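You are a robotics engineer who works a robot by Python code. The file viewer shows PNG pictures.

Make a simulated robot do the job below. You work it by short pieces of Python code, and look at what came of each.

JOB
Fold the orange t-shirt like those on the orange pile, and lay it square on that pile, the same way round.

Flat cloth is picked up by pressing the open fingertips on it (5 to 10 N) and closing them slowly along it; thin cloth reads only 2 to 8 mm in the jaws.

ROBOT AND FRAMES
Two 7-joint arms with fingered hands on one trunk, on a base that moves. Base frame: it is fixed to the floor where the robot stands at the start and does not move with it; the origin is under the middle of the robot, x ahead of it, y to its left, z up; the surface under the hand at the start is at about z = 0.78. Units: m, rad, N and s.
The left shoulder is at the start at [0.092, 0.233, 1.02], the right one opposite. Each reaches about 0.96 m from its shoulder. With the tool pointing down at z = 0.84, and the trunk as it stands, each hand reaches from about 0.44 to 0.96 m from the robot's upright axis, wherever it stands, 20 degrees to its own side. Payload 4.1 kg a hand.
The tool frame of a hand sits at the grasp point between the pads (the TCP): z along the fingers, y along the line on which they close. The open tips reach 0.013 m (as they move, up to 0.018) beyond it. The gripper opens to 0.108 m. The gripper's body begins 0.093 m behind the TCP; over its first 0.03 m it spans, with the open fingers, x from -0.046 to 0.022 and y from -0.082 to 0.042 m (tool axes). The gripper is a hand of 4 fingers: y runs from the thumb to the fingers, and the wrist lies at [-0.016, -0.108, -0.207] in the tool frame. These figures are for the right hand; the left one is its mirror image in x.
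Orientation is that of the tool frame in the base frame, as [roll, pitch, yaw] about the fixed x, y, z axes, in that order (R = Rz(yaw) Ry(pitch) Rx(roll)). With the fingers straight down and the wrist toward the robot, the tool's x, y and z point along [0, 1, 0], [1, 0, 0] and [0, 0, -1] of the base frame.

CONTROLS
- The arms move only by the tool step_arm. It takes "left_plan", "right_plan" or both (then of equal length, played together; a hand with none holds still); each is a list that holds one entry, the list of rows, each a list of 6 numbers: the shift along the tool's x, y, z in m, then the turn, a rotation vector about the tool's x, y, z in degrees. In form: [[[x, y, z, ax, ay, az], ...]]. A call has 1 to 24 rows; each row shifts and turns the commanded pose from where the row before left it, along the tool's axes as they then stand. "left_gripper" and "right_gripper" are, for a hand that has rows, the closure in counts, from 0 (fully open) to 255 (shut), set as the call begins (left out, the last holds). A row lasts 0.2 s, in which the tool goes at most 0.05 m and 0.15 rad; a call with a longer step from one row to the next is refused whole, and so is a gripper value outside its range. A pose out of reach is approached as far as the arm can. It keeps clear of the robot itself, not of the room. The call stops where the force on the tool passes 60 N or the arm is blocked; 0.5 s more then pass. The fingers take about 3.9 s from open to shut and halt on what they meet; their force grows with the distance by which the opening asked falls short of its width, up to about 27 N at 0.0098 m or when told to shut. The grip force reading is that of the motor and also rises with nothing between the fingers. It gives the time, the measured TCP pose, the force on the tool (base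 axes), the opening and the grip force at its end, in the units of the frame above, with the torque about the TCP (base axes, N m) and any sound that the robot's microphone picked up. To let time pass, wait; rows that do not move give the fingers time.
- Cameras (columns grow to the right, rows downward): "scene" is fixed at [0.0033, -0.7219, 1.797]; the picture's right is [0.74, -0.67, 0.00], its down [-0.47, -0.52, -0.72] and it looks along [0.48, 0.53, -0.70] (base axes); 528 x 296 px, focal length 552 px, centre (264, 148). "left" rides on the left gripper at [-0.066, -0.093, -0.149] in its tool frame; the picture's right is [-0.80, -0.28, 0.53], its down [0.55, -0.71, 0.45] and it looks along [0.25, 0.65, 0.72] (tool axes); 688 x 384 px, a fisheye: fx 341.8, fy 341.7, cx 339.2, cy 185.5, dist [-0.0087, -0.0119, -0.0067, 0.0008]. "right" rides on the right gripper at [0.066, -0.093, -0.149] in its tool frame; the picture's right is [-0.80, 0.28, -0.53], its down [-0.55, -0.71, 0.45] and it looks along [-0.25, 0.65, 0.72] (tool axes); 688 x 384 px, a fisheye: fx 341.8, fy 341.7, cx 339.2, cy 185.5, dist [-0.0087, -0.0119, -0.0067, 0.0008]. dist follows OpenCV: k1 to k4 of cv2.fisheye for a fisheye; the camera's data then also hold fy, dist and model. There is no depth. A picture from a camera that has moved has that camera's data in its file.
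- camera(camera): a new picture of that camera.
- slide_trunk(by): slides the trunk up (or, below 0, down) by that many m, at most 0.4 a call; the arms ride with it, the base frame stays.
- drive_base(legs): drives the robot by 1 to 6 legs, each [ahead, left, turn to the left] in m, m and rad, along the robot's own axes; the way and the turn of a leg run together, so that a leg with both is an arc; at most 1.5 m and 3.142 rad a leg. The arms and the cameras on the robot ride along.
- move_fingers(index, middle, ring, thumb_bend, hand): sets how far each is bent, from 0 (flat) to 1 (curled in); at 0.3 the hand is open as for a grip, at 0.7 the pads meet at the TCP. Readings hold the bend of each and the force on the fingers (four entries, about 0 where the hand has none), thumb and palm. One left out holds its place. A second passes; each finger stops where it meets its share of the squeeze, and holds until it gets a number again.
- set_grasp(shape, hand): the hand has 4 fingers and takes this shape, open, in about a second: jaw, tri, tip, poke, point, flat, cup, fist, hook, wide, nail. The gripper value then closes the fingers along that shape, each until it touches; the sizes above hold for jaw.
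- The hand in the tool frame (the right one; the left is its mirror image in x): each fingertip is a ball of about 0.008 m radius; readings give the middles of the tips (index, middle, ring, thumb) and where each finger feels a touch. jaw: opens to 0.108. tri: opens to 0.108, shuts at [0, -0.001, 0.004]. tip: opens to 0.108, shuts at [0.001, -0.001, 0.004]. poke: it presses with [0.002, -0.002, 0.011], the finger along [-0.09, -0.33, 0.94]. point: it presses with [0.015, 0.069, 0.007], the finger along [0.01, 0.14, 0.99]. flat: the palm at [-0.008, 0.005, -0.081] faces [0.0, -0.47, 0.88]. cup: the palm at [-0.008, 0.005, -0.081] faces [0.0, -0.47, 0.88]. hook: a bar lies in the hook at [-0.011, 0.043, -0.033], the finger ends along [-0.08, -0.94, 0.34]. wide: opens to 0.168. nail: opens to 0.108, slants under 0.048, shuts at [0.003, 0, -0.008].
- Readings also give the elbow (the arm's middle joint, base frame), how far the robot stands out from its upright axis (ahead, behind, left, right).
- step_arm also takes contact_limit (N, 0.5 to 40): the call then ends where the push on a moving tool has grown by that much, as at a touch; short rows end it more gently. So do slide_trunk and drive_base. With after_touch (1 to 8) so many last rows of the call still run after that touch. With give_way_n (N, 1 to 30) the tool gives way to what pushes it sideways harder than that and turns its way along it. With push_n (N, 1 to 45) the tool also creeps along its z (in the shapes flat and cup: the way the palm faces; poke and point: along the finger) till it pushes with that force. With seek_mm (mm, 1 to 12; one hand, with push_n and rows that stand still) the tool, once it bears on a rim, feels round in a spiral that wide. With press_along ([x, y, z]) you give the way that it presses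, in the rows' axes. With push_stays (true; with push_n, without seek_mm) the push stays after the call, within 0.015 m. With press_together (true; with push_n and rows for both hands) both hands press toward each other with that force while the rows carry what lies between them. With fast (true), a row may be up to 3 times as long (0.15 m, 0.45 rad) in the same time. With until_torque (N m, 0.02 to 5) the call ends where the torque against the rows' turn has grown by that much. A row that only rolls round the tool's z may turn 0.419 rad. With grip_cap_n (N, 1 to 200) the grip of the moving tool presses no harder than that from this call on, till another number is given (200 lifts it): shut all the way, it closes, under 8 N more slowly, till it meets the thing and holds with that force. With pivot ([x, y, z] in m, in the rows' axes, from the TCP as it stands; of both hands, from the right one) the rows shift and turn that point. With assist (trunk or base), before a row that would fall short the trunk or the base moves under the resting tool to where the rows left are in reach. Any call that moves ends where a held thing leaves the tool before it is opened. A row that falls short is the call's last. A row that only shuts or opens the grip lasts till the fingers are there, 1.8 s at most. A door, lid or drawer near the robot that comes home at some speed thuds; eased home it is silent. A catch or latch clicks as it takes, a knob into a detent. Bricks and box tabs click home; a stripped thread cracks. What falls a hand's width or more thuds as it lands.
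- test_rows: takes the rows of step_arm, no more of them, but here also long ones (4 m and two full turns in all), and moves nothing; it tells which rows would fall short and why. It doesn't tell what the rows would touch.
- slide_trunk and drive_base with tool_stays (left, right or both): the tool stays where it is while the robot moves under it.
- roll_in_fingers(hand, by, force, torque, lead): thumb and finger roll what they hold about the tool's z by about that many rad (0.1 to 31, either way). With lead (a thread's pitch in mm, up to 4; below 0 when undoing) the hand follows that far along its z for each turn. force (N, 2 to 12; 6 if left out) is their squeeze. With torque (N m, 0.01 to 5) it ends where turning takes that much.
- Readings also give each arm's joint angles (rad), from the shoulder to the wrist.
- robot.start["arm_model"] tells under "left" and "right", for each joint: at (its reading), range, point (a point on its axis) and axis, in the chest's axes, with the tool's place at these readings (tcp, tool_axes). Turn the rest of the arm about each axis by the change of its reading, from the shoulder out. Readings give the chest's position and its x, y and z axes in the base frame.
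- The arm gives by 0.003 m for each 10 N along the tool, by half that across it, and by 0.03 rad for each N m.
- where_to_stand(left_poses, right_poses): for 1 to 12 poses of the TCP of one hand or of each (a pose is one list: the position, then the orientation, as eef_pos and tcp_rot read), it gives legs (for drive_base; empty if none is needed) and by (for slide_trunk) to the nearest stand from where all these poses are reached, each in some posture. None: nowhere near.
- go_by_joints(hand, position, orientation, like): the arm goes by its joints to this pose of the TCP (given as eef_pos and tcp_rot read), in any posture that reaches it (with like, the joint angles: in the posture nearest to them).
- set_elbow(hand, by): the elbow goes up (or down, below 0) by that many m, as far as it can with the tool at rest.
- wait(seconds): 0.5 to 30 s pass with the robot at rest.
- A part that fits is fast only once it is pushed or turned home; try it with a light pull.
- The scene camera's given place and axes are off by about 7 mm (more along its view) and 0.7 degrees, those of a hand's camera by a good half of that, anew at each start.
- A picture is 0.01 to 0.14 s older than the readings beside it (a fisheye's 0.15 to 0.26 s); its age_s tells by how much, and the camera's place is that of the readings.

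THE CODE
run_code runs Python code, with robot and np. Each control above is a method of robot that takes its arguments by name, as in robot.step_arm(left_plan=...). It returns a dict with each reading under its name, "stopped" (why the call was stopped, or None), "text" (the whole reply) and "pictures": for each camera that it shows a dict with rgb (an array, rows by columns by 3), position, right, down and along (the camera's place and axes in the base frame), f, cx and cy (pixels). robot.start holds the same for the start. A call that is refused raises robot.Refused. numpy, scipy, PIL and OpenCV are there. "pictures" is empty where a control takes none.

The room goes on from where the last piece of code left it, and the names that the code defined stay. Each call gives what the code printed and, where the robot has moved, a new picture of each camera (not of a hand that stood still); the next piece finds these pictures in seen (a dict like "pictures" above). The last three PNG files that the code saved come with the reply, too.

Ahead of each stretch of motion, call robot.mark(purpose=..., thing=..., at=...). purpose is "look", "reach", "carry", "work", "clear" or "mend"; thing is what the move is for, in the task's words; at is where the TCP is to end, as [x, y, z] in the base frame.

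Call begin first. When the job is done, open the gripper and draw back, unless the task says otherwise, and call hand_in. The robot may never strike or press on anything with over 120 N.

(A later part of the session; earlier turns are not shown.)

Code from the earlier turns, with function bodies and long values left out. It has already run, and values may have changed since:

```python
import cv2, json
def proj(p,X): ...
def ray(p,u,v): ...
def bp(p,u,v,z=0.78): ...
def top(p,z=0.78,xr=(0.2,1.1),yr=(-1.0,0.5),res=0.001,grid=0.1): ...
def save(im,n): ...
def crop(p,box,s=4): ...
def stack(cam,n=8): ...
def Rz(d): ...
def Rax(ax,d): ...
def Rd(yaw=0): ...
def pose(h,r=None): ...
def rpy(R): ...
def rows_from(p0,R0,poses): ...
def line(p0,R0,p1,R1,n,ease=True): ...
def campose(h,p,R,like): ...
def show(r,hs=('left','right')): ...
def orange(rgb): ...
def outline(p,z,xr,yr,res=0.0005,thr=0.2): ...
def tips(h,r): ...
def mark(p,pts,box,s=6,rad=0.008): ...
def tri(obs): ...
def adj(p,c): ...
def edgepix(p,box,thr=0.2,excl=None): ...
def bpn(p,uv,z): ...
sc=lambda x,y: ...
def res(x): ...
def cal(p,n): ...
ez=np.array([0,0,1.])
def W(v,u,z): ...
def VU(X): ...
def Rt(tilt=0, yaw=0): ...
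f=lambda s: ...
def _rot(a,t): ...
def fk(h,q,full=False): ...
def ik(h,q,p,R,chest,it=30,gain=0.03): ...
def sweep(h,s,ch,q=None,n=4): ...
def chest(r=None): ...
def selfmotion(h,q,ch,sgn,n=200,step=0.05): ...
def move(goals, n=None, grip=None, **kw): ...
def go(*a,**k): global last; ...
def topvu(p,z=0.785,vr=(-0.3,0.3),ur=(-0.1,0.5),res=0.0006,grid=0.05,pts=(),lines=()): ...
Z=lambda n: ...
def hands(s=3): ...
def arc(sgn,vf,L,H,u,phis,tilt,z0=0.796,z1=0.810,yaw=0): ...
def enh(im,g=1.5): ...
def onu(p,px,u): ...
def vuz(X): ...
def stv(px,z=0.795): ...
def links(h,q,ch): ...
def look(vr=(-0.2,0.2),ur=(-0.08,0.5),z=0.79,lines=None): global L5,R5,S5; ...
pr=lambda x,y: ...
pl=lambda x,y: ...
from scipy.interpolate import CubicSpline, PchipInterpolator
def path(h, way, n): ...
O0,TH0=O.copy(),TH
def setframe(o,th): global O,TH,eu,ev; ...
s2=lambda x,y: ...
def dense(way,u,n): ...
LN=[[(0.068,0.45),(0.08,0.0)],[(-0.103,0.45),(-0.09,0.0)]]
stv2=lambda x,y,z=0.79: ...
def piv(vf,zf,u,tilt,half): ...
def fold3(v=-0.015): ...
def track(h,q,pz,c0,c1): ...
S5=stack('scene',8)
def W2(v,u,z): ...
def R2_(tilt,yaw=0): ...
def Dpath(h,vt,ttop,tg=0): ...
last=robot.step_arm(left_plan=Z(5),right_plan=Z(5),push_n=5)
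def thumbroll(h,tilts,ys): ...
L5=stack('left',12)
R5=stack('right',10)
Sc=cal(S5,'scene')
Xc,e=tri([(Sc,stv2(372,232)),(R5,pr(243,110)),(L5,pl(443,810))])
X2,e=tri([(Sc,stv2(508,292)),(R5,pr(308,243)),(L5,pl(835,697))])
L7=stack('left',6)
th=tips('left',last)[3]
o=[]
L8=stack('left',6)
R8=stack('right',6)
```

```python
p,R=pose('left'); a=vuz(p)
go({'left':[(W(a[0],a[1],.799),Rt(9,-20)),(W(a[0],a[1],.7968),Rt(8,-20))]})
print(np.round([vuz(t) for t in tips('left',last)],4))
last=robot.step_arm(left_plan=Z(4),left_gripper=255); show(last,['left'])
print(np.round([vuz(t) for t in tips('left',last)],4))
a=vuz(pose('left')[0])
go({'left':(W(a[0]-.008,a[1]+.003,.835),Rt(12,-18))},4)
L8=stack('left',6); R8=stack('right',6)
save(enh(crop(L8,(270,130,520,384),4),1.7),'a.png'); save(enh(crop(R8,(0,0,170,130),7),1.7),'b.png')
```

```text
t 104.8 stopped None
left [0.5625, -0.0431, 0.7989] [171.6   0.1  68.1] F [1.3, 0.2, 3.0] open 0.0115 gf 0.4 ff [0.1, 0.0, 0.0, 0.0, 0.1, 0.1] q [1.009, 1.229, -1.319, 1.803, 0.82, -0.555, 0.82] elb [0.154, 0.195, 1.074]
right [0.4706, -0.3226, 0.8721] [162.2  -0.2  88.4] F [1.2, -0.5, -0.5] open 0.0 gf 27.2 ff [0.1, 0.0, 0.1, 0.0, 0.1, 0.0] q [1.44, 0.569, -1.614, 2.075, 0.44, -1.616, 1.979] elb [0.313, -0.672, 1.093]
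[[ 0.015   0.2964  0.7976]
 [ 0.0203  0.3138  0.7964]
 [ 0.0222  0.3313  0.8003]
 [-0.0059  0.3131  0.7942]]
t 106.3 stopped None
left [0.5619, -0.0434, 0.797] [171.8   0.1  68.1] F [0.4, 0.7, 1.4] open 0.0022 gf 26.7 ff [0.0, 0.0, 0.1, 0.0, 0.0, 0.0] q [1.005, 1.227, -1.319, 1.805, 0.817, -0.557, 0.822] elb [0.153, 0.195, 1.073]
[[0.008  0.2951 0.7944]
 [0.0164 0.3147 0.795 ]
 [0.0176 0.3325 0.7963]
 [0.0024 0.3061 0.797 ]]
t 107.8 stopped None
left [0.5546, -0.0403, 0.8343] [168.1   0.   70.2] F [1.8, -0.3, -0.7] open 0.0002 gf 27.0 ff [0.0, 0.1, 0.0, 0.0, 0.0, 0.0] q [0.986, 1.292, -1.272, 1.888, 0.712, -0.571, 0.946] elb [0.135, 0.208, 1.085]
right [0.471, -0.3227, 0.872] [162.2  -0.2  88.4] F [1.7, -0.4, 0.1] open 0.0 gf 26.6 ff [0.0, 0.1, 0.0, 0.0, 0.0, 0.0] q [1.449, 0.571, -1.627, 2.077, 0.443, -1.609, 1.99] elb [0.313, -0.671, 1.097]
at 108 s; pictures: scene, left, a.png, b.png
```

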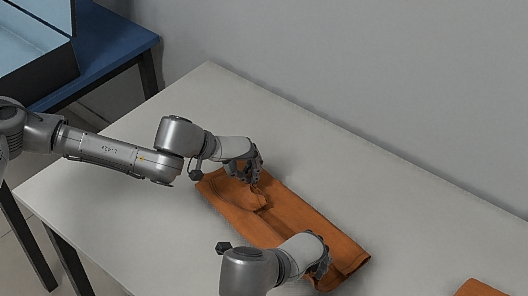

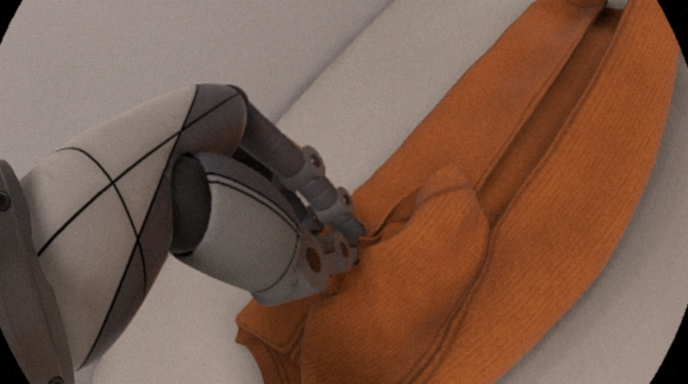

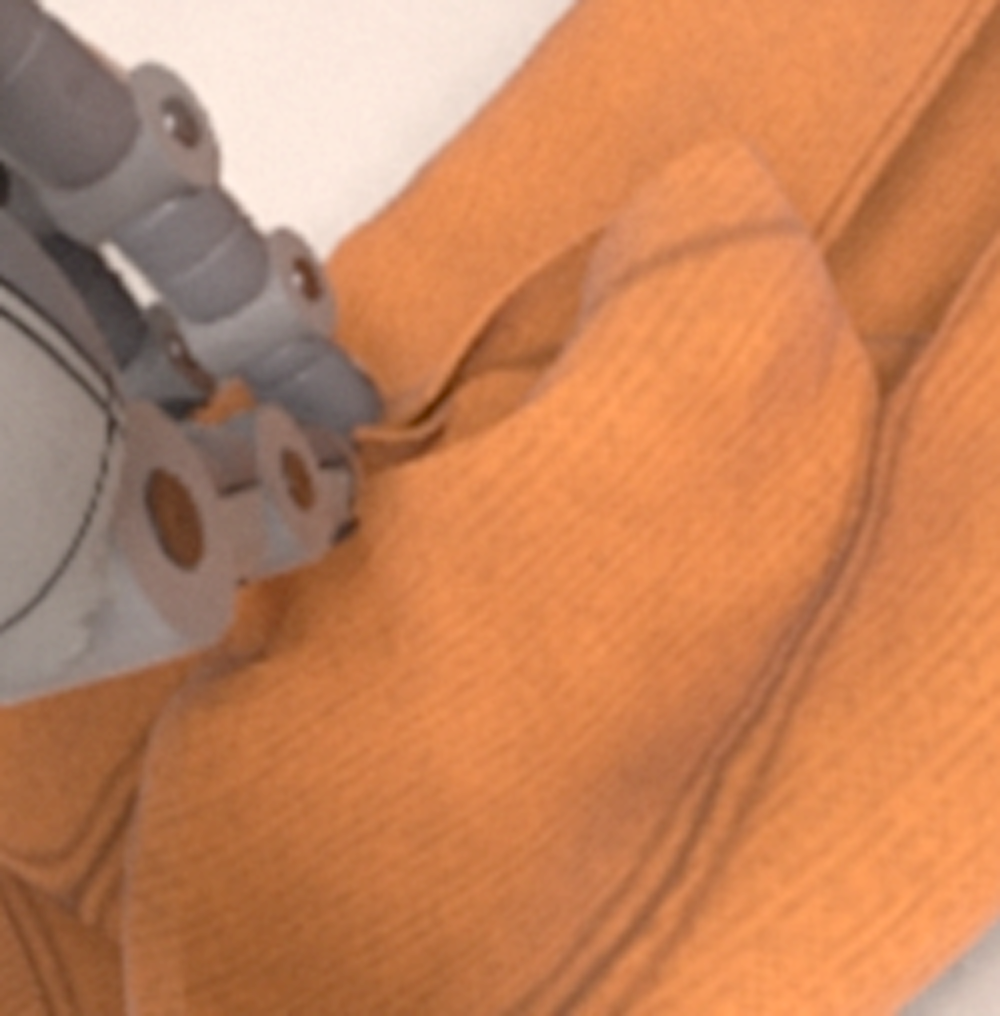

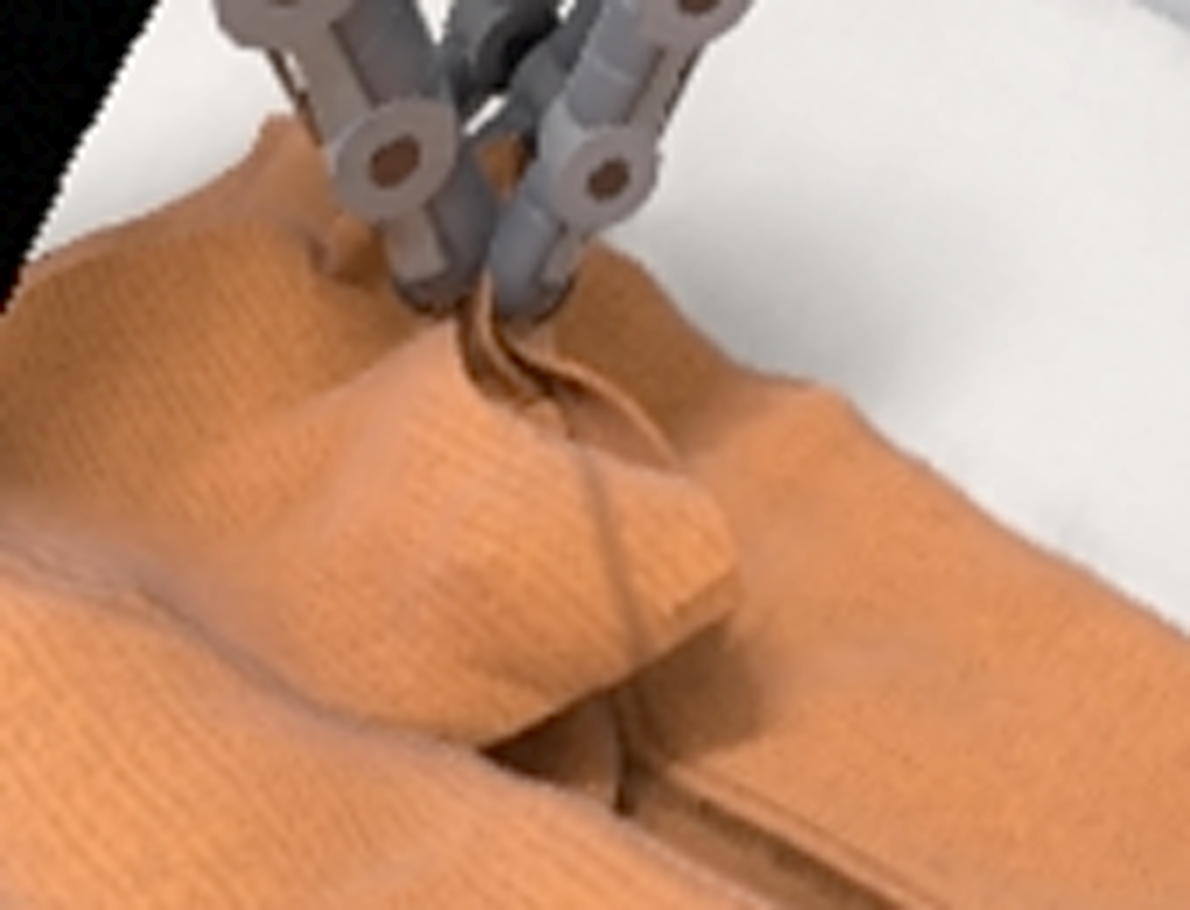

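```python
setframe(O0,TH0)
print(vuz(pose('left')[0]),vuz(pose('right')[0]))
def dense2(h,way,n):
    a=np.array(way,float); s=np.linspace(0,1,len(a)); f=PchipInterpolator(s,a); o=[]
    for i in range(1,n+1):
        t=i/n; t=min(1,0.7*t+0.3*(3*t*t-2*t**3)); v,u,z,tl,yw=f(t); o.append((W(v,u,z),Rt(tl,yw)))
    return o
a=vuz(pose('left')[0]); b=vuz(pose('right')[0])
PL=dense2('left',[(*a,12,-28.3),(-.03,.330,.96,13,-18),(-.07,.332,1.09,13,-10),(-.125,.328,1.22,12,-4),(-.21,.326,1.31,10,-2)],20)
PR=dense2('right',[(*b,18,-10.3),(-.10,.040,.895,16,-9),(-.108,.034,.995,14,-6),(-.138,.028,1.12,12,-2),(-.21,.026,1.21,10,0)],20)
print([round(float(np.linalg.norm(x[0]-y[0])),3) for x,y in zip(PL,PR)])
g={'left':PL,'right':PR}
r=robot.test_rows(**move(g)); print(r['text'][:500])
```

```text
[0.0264 0.3112 0.8343] [-0.0984  0.0445  0.872 ]
[0.296, 0.296, 0.297, 0.3, 0.303, 0.307, 0.31, 0.312, 0.314, 0.315, 0.316, 0.317, 0.317, 0.317, 0.316, 0.317, 0.317, 0.317, 0.316, 0.316]
every row is in reach
left fingertips at the last pose, as now bent (base frame): [[0.327, -0.07, 1.306], [0.322, -0.05, 1.306], [0.315, -0.035, 1.309], [0.315, -0.064, 1.307]]
right fingertips at the last pose, as now bent (base frame): [[0.366, -0.346, 1.206], [0.368, -0.364, 1.206], [0.366, -0.383, 1.21], [0.356, -0.357, 1.206]]
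at 108 s; pictures: scene
```

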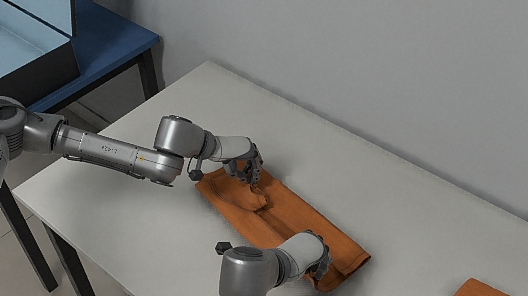

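```python
robot.mark(purpose='mend',thing='orange t-shirt: lift it to turn it face down',at=PL[-1][0].tolist())
go(g)
S8=stack('scene',6); save(enh(crop(S8,(0,0,528,296),2),1.4),'s.png')
```

```text
t 112.4 stopped None
left [0.3161, -0.0619, 1.3086] [169.7   0.1  96.8] F [1.8, 0.6, -1.2] open 0.0 gf 27.0 ff [0.0, 0.0, 0.0, 0.0, 0.1, 0.0] q [1.894, 1.559, -0.794, 2.231, 1.703, -1.798, 1.243] elb [0.062, 0.198, 1.298]
right [0.3622, -0.3571, 1.21] [169.8   0.3  98.4] F [1.3, 0.3, 0.2] open 0.0 gf 26.8 ff [0.0, 0.0, 0.0, 0.0, 0.1, 0.1] q [1.963, 0.906, -1.07, 2.244, 1.405, -1.669, 1.632] elb [0.237, -0.73, 1.324]
at 113 s; pictures: scene, right, left, s.png
```

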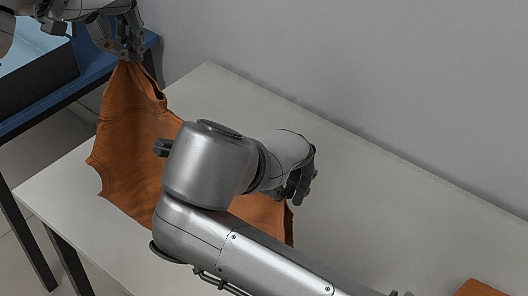

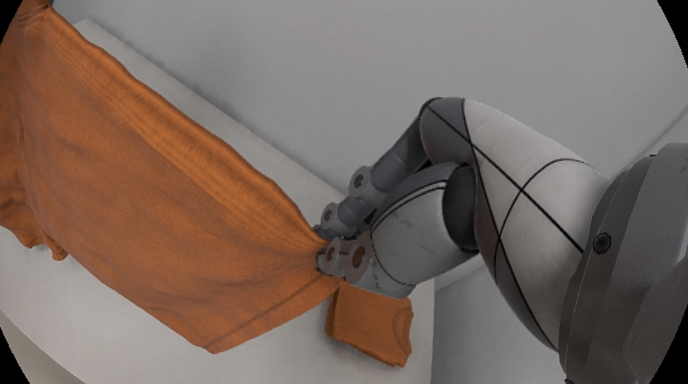

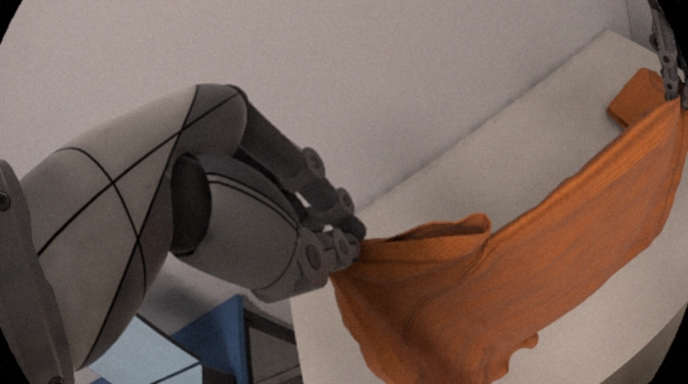

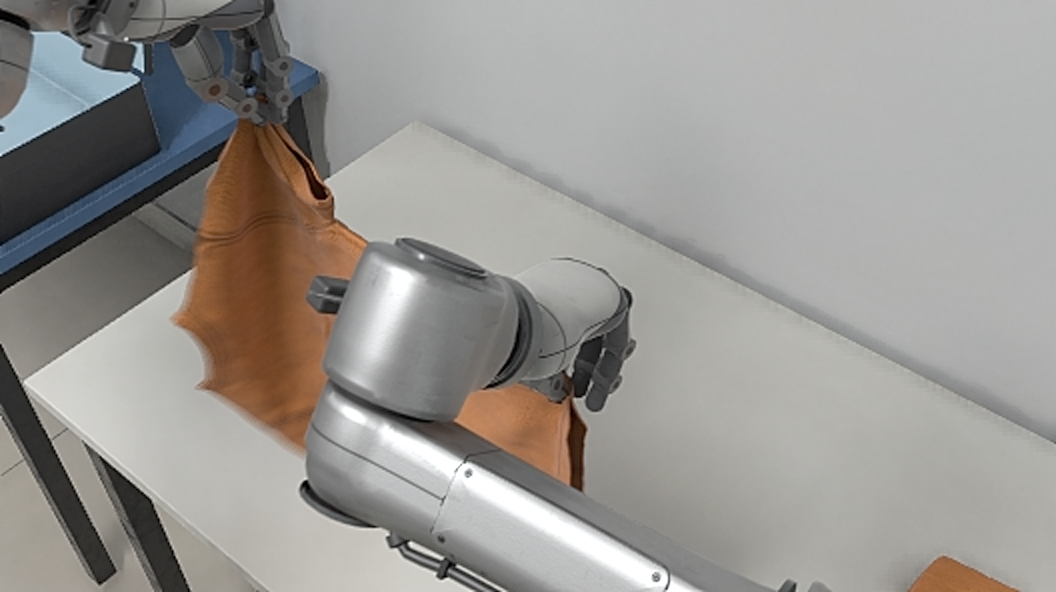

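```python
S8=stack('scene',4); L8=stack('left',4); R8=stack('right',4)
save(enh(crop(S8,(60,40,320,296),4),1.5),'s.png'); save(enh(crop(R8,(0,0,360,384),3),1.7),'a.png'); save(enh(crop(L8,(310,80,688,384),3),1.7),'b.png')
```

```text
at 115 s; pictures: s.png, a.png, b.png
```

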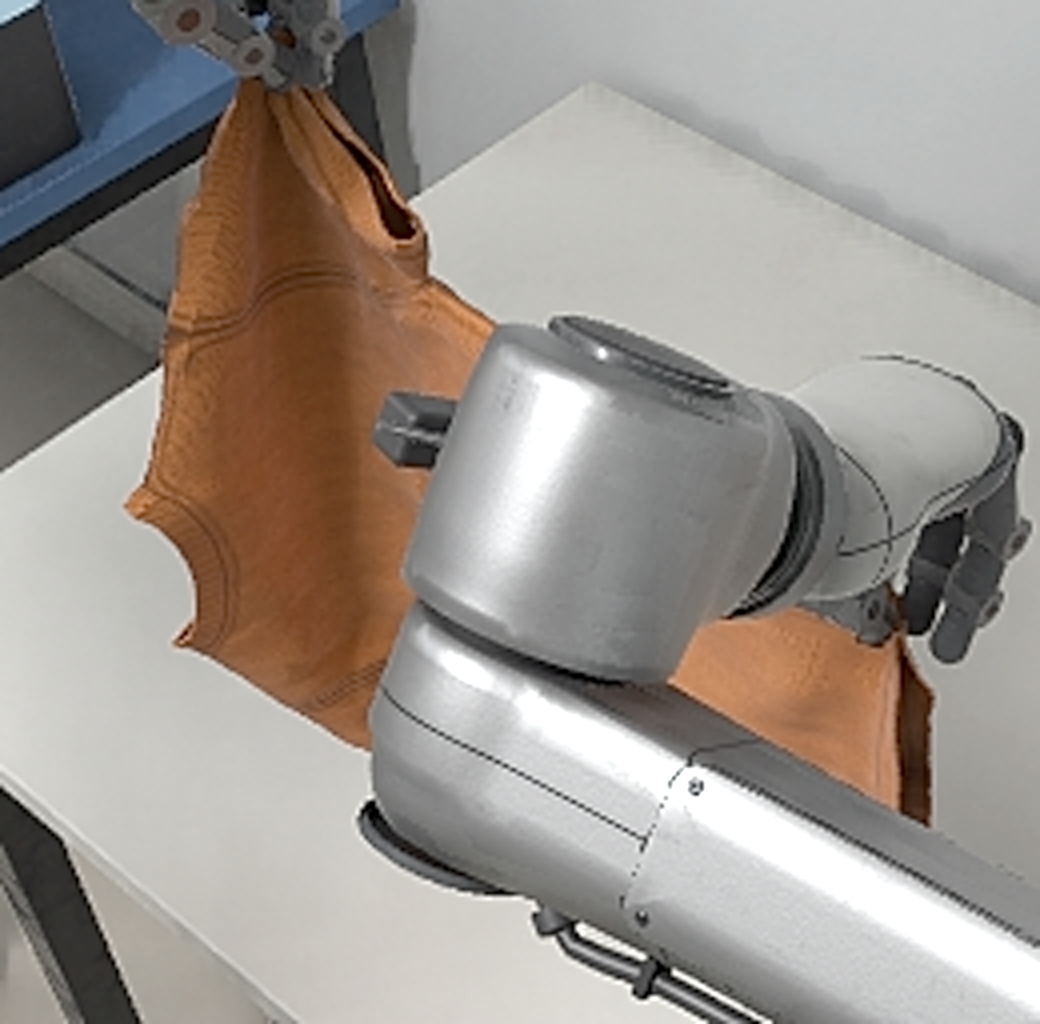

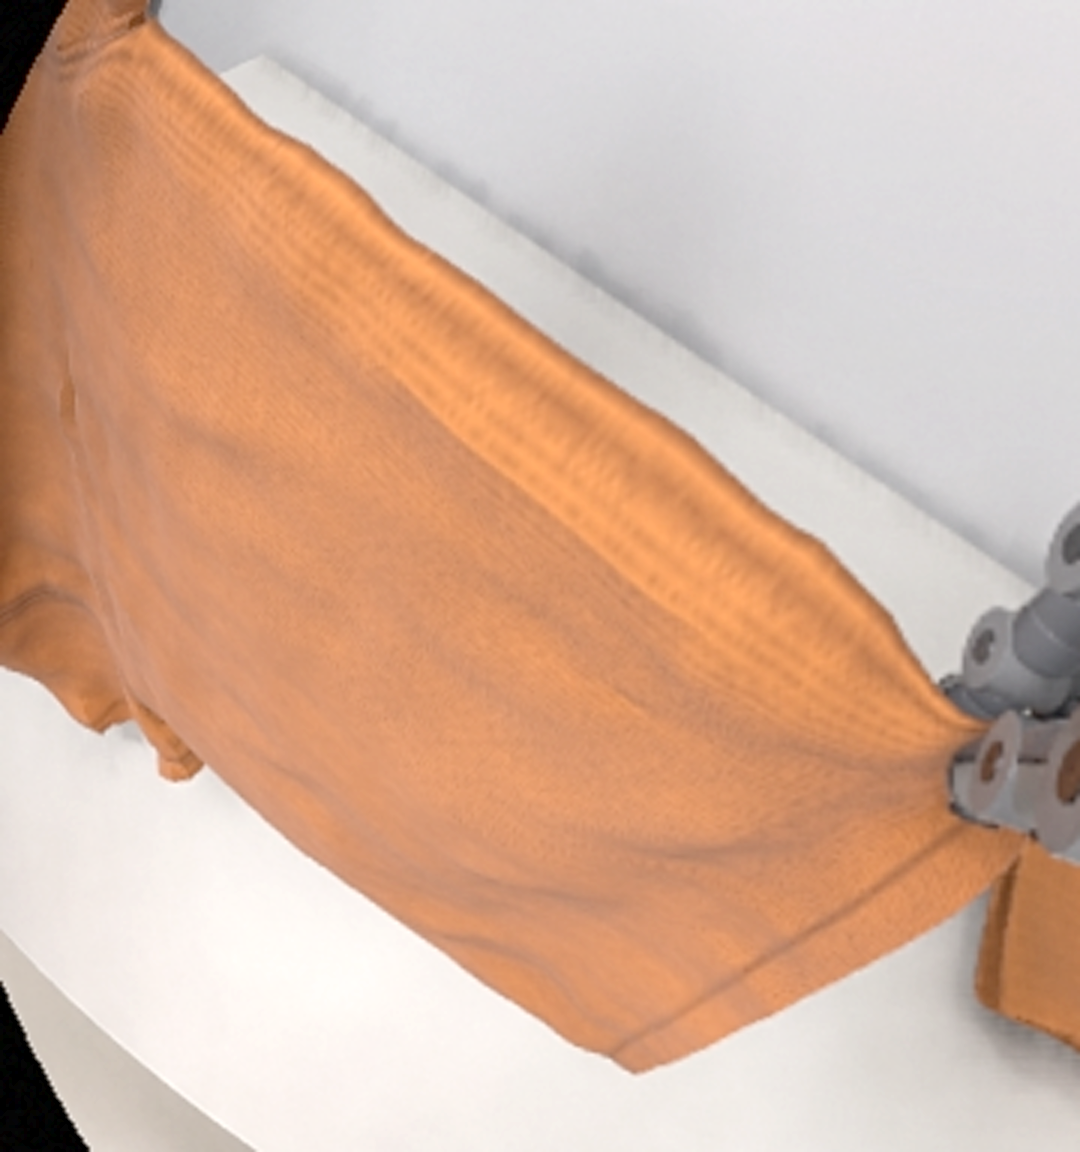

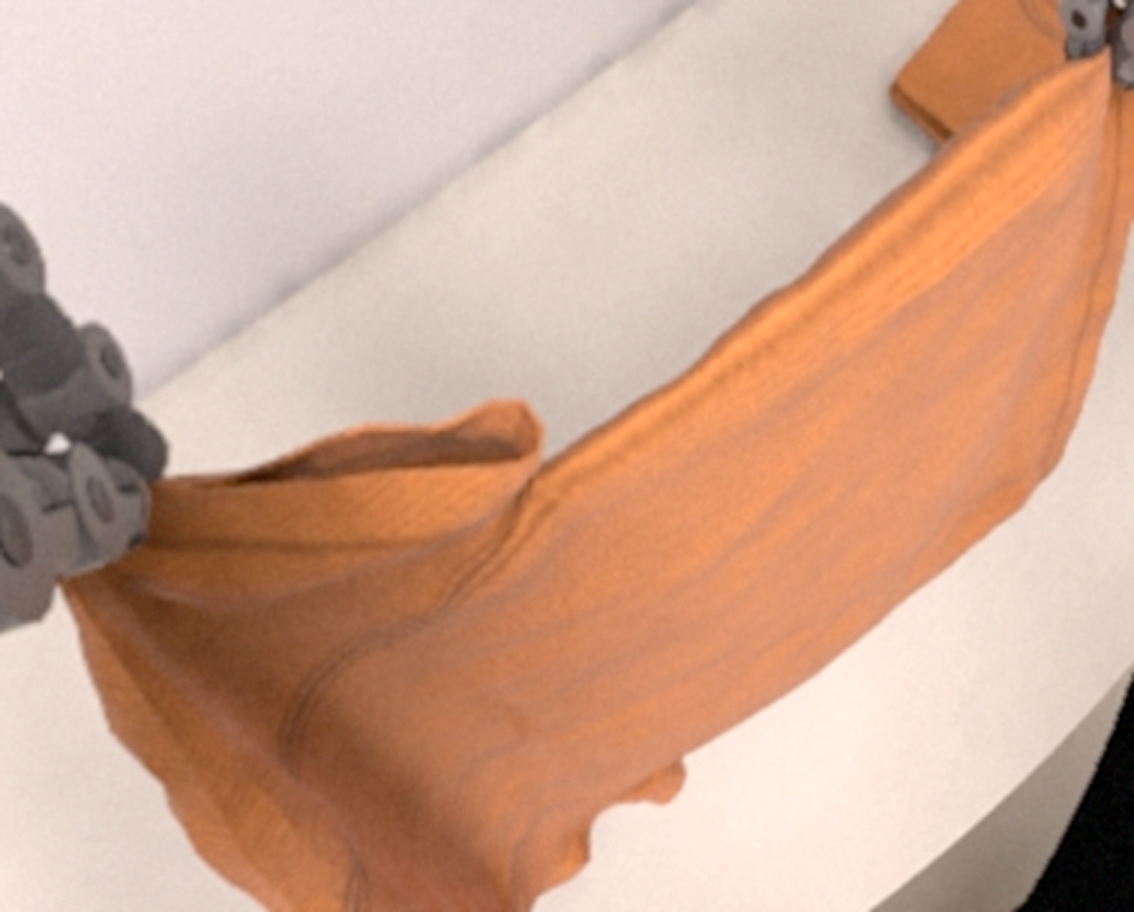

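```python
r3=lambda x,y:(x/3-.5,y/3-.5); l3=lambda x,y:(310+x/3-.5,80+y/3-.5)
for nm,o in (('hem',[(R8,r3(637,1072)),(L8,l3(1055,468))]),('cuff low',[(R8,r3(180,778)),(L8,l3(678,795))]),('cuff tip',[(R8,r3(100,730)),(L8,l3(585,862))])):
    X,e=tri(o); print(nm,vuz(X),e)
wl=[(*vuz(pose('left')[0]),10,-2),(-.175,.326,1.265,10,-2),(-.10,.326,1.205,12,-2),(-.02,.326,1.135,14,-2),(.06,.326,1.065,16,-2),(.135,.326,1.00,18,-2),(.20,.326,.945,20,-2)]
wr=[(*vuz(pose('right')[0]),10,0)]+[(v,.026,z-.10,t,0) for v,u,z,t,y in wl[1:]]
PL=dense2('left',wl,22); PR=dense2('right',wr,22); g={'left':PL,'right':PR}
print(robot.test_rows(**move(g))['text'][:700])
```

```text
hem [-0.2317  0.0239  0.979 ] [array([-1.8,  2.3]), array([-0.9, -2.1])]
cuff low [-0.2076  0.2551  0.8634] [array([-2.8,  3.2]), array([-1.2, -3.6])]
cuff tip [-0.2068  0.3196  0.8269] [array([-1.9,  2.2]), array([-0.8, -2.6])]
every row is in reach
left fingertips at the last pose, as now bent (base frame): [[0.735, -0.007, 0.943], [0.73, 0.012, 0.943], [0.722, 0.028, 0.945], [0.724, -0.002, 0.945]]
right fingertips at the last pose, as now bent (base frame): [[0.772, -0.283, 0.841], [0.776, -0.301, 0.841], [0.772, -0.321, 0.844], [0.763, -0.294, 0.839]]
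at 115 s; pictures: scene
```

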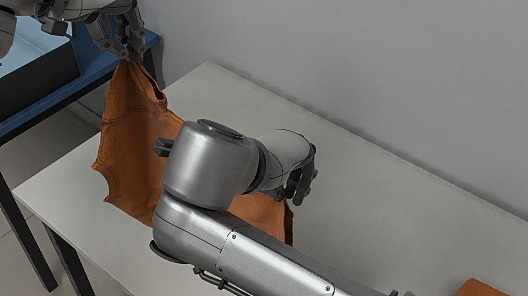

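```python
def overlay(p,pts,box,s=3):
    im=enh(crop(p,box,s),1.7).copy()
    for X,c in pts:
        u,v=proj(p,X); cv2.circle(im,(int((u-box[0]+.5)*s),int((v-box[1]+.5)*s)),6,c,2)
    return im
L8=stack('left',8); R8=stack('right',8); S8=stack('scene',6)
pts=[(bp(R8,*r3(637,1072),z),c) for z,c in ((0.90,(255,0,0)),(0.94,(0,255,0)),(0.98,(0,0,255)))]
print([vuz(p[0]) for p in pts])
save(overlay(L8,pts,(480,150,688,384),5),'b.png'); save(overlay(cal(S8,'scene'),pts,(150,150,350,296),5),'s.png'); save(overlay(R8,pts,(90,230,350,384),5),'a.png')
```

```text
[array([-0.2063,  0.0073,  0.9   ]), array([-0.2175,  0.0153,  0.94  ]), array([-0.2287,  0.0232,  0.98  ])]
at 115 s; pictures: b.png, s.png, a.png
```

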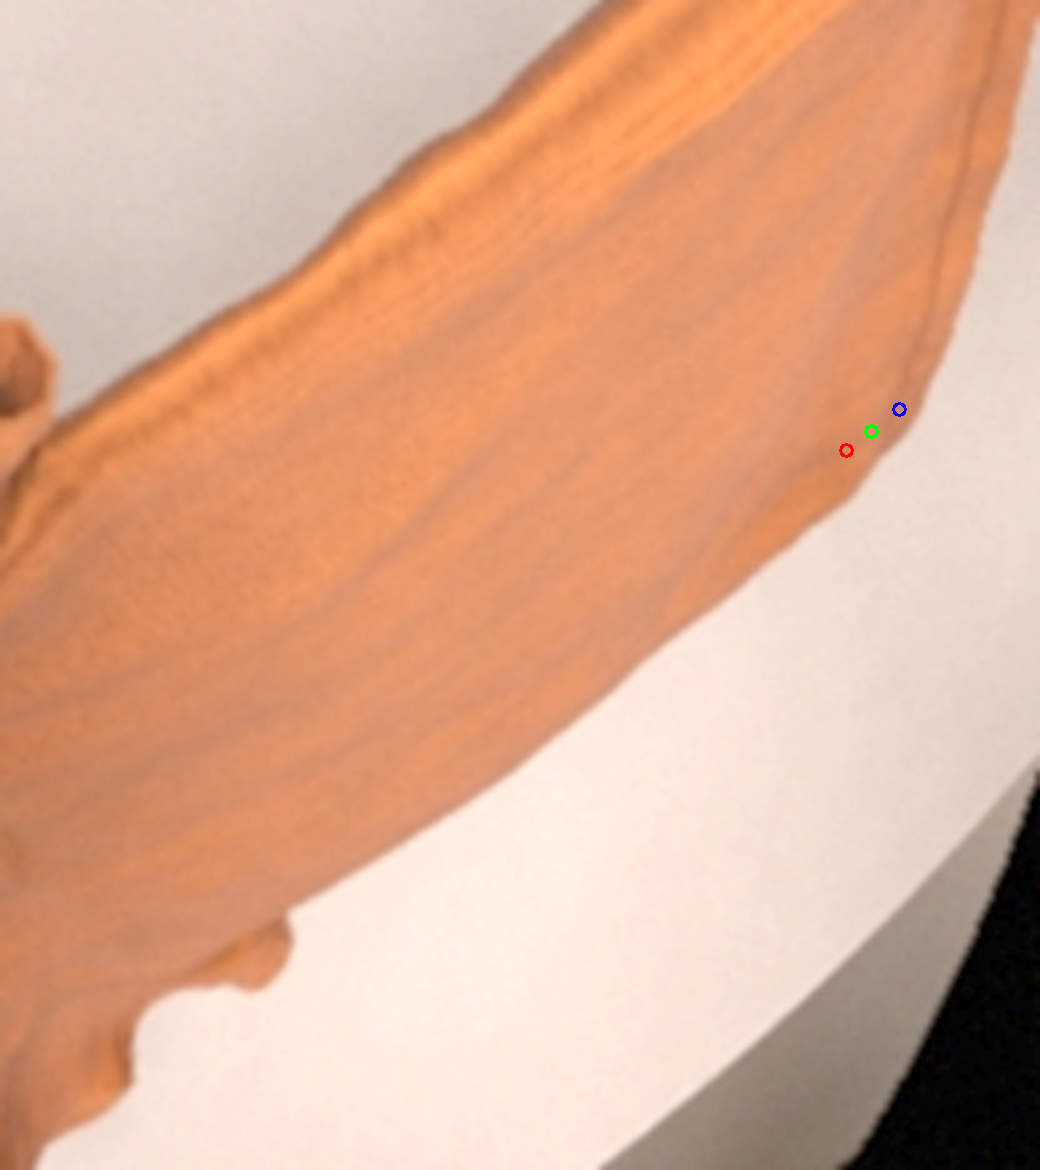

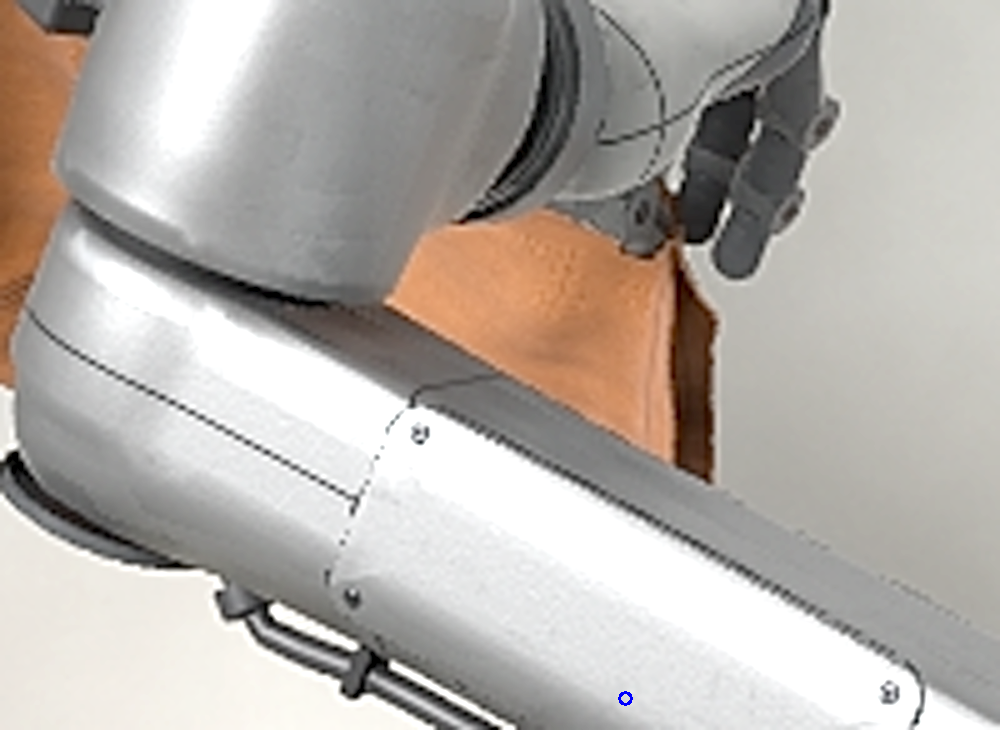

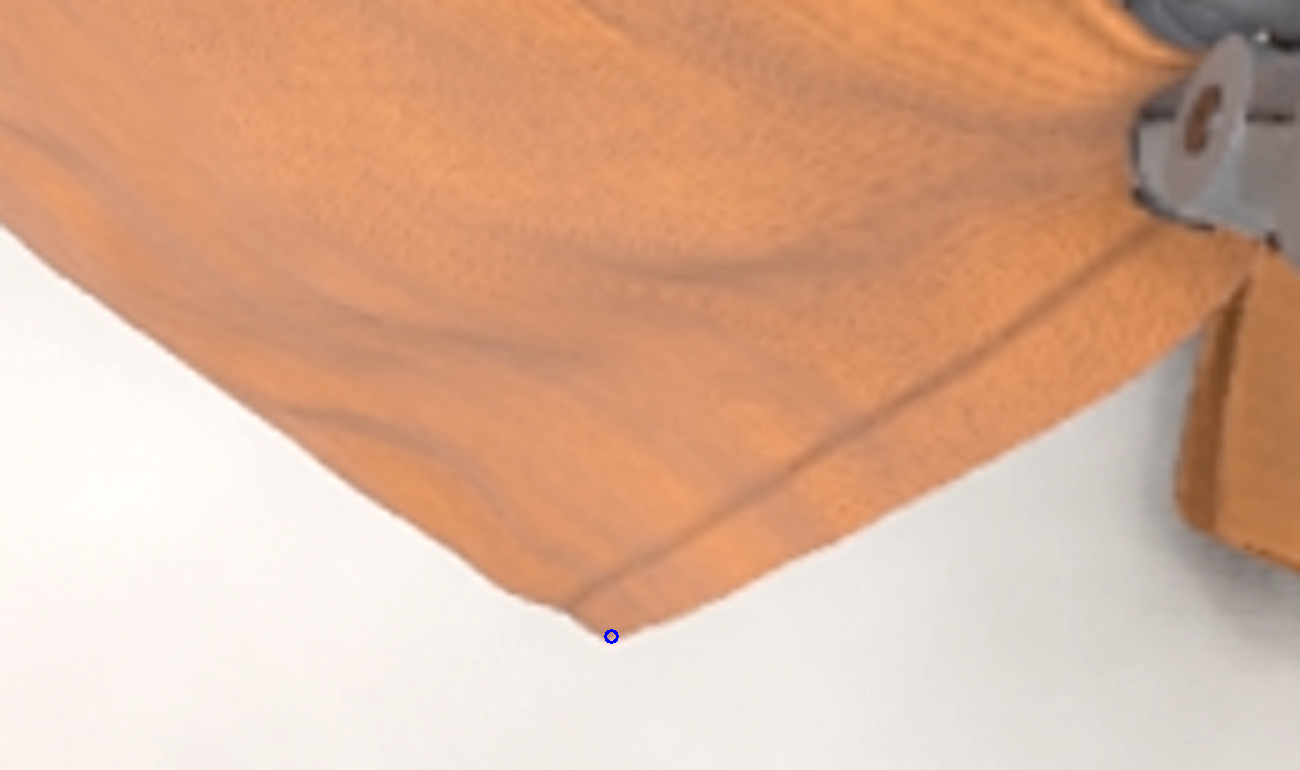

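```python
robot.mark(purpose='mend',thing='orange t-shirt: lay it face down',at=W(.20,.326,.945).tolist())
wl=[(*vuz(pose('left')[0]),10,-2),(-.185,.326,1.275,10,-2),(-.14,.326,1.24,11,-2),(-.085,.326,1.208,12,-2)]
wr=[(*vuz(pose('right')[0]),10,0),(-.185,.026,1.18,10,0),(-.14,.026,1.15,11,0),(-.085,.026,1.122,12,0)]
go({'left':dense2('left',wl,6),'right':dense2('right',wr,6)})
def look2():
    global S8,L8,R8
    S8=stack('scene',4); L8=stack('left',4); R8=stack('right',4)
    save(enh(crop(S8,(80,40,420,296),4),1.5),'s.png'); save(enh(crop(R8,(0,0,400,384),3),1.7),'a.png'); save(enh(crop(L8,(290,40,688,384),3),1.7),'b.png')
look2()
```

```text
t 117.2 stopped None
left [0.4428, -0.0419, 1.2069] [168.    0.   96.7] F [0.7, -0.3, -1.0] open 0.0 gf 26.6 ff [0.0, 0.1, 0.1, 0.0, 0.0, 0.0] q [1.611, 1.513, -0.962, 2.192, 1.328, -1.496, 1.192] elb [0.095, 0.204, 1.251]
right [0.4876, -0.3378, 1.1212] [168.2  -0.2  98.8] F [-0.4, -0.9, -0.9] open 0.0 gf 27.0 ff [0.0, 0.1, 0.0, 0.0, 0.1, 0.0] q [1.768, 0.798, -1.248, 2.033, 1.058, -1.477, 1.513] elb [0.281, -0.712, 1.249]
at 118 s; pictures: scene, right, left, s.png, a.png, b.png
```

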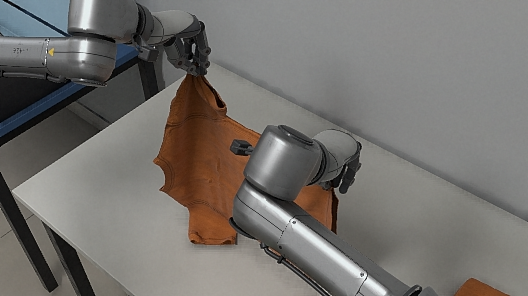

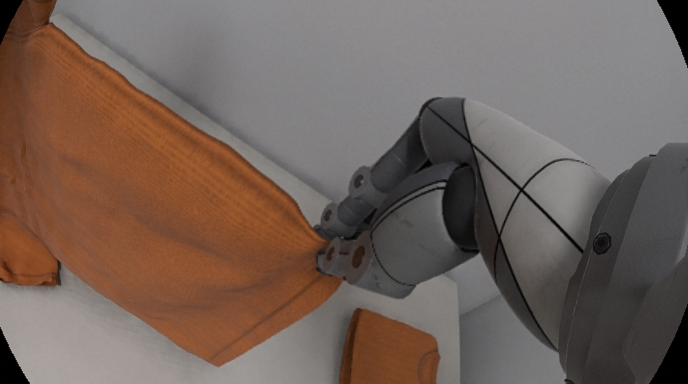

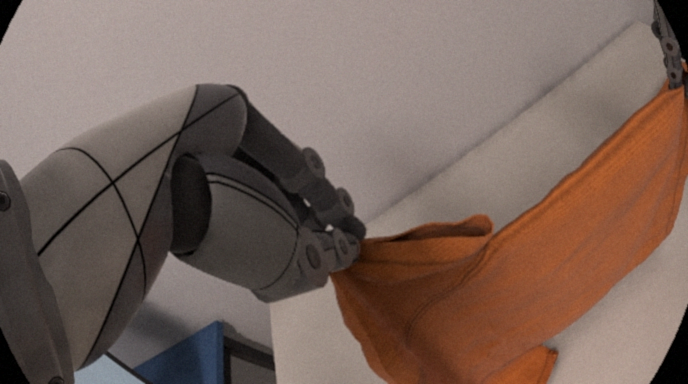

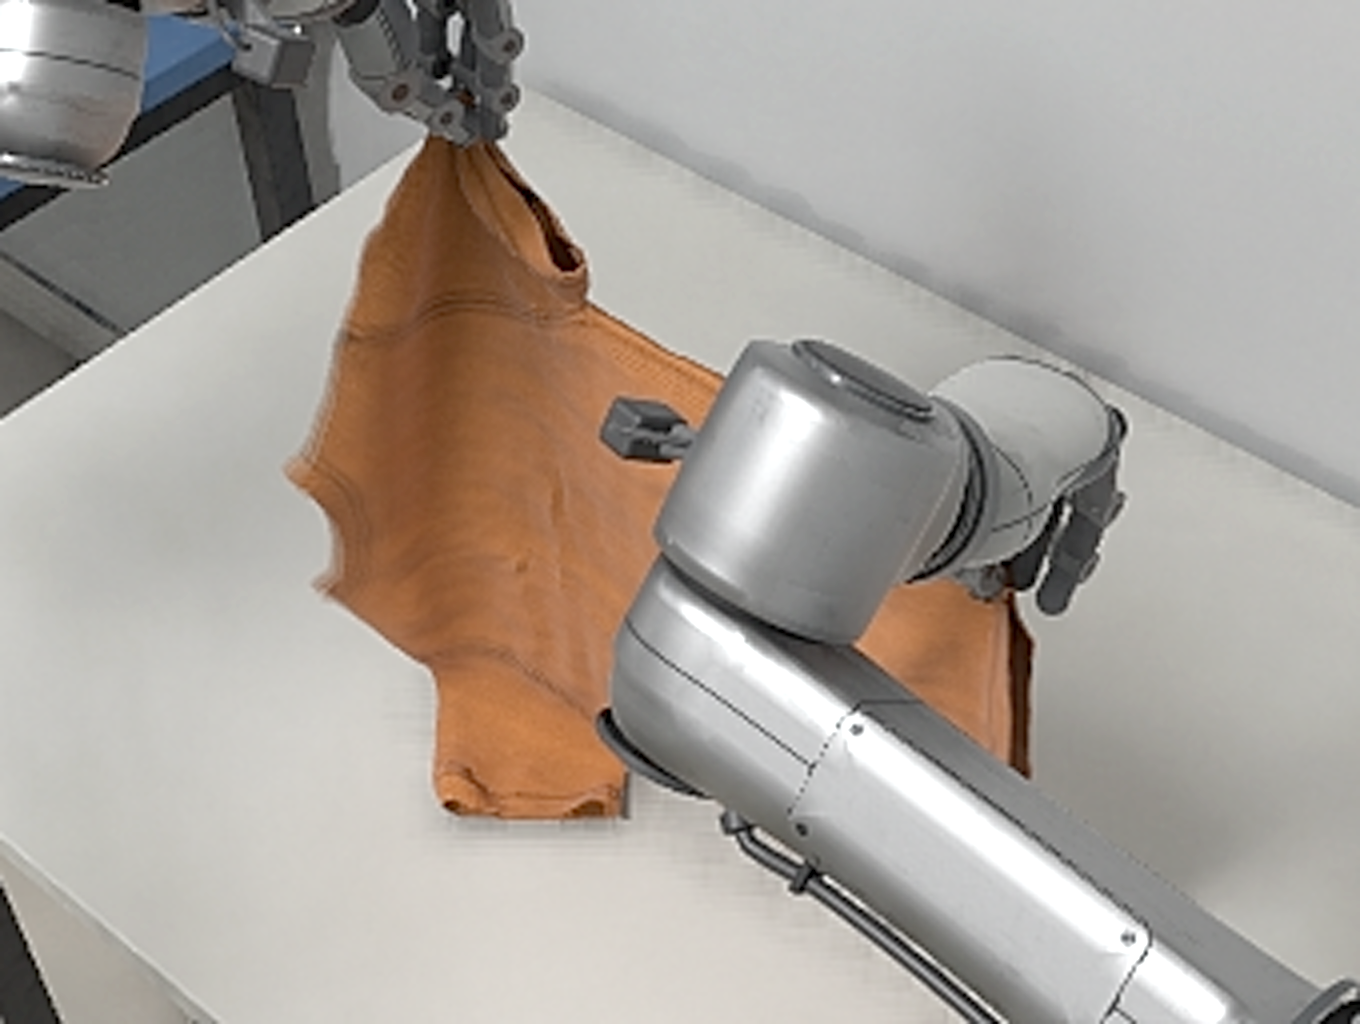

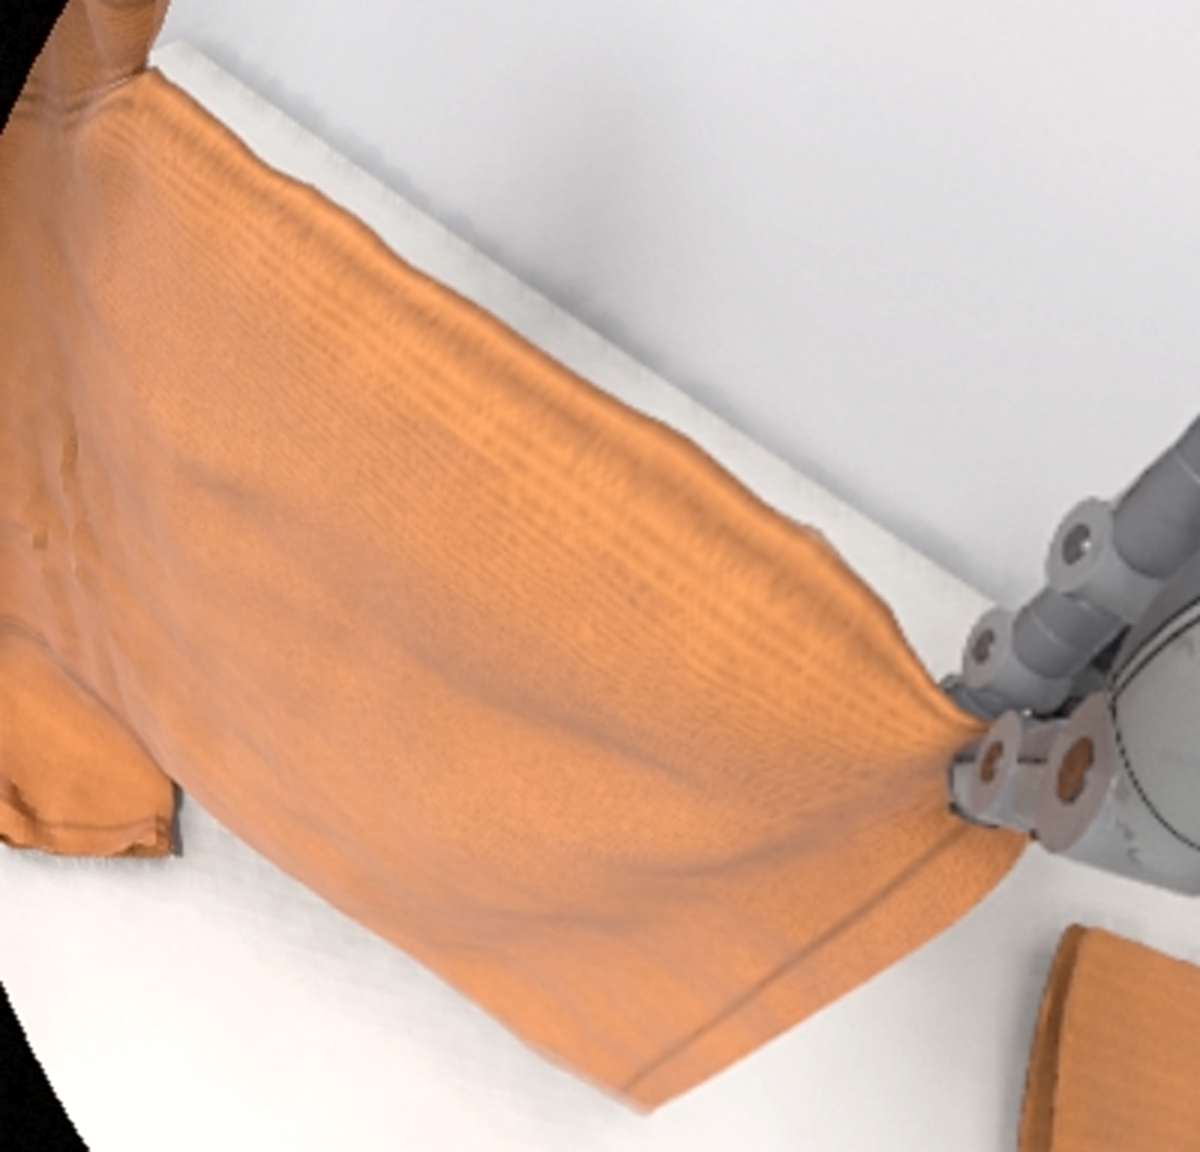

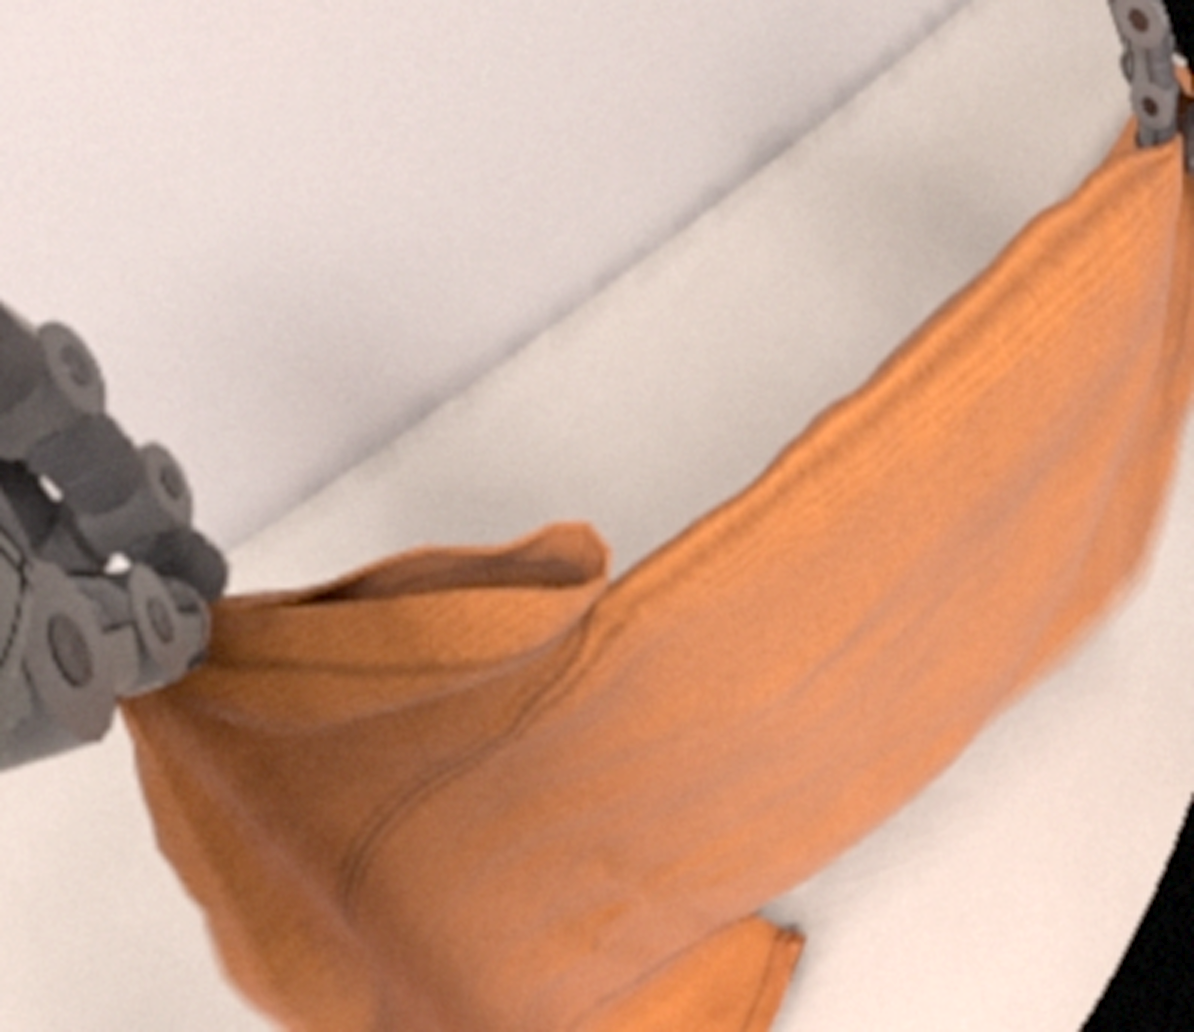

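```python
print(vuz(bp(cal(S8,'scene'),193,243,0.785)))
go({'left':(W(-.005,.326,1.155),Rt(13,-2)),'right':(W(-.005,.026,1.075),Rt(13))},3)
look2()
```

```text
[-0.1603  0.3106  0.785 ]
t 120.5 stopped None
left [0.5204, -0.0303, 1.1559] [166.8  -0.2  96.7] F [1.7, 0.3, -0.4] open 0.0 gf 26.9 ff [0.1, 0.0, 0.0, 0.0, 0.1, 0.0] q [1.51, 1.417, -1.059, 2.046, 1.143, -1.351, 1.15] elb [0.131, 0.194, 1.224]
right [0.5659, -0.3273, 1.076] [166.8   0.1  98.5] F [1.7, -0.3, -1.1] open 0.0 gf 27.5 ff [0.0, 0.0, 0.0, 0.0, 0.0, 0.0] q [1.695, 0.702, -1.326, 1.806, 0.927, -1.337, 1.426] elb [0.299, -0.688, 1.212]
at 122 s; pictures: scene, right, left, s.png, a.png, b.png
```

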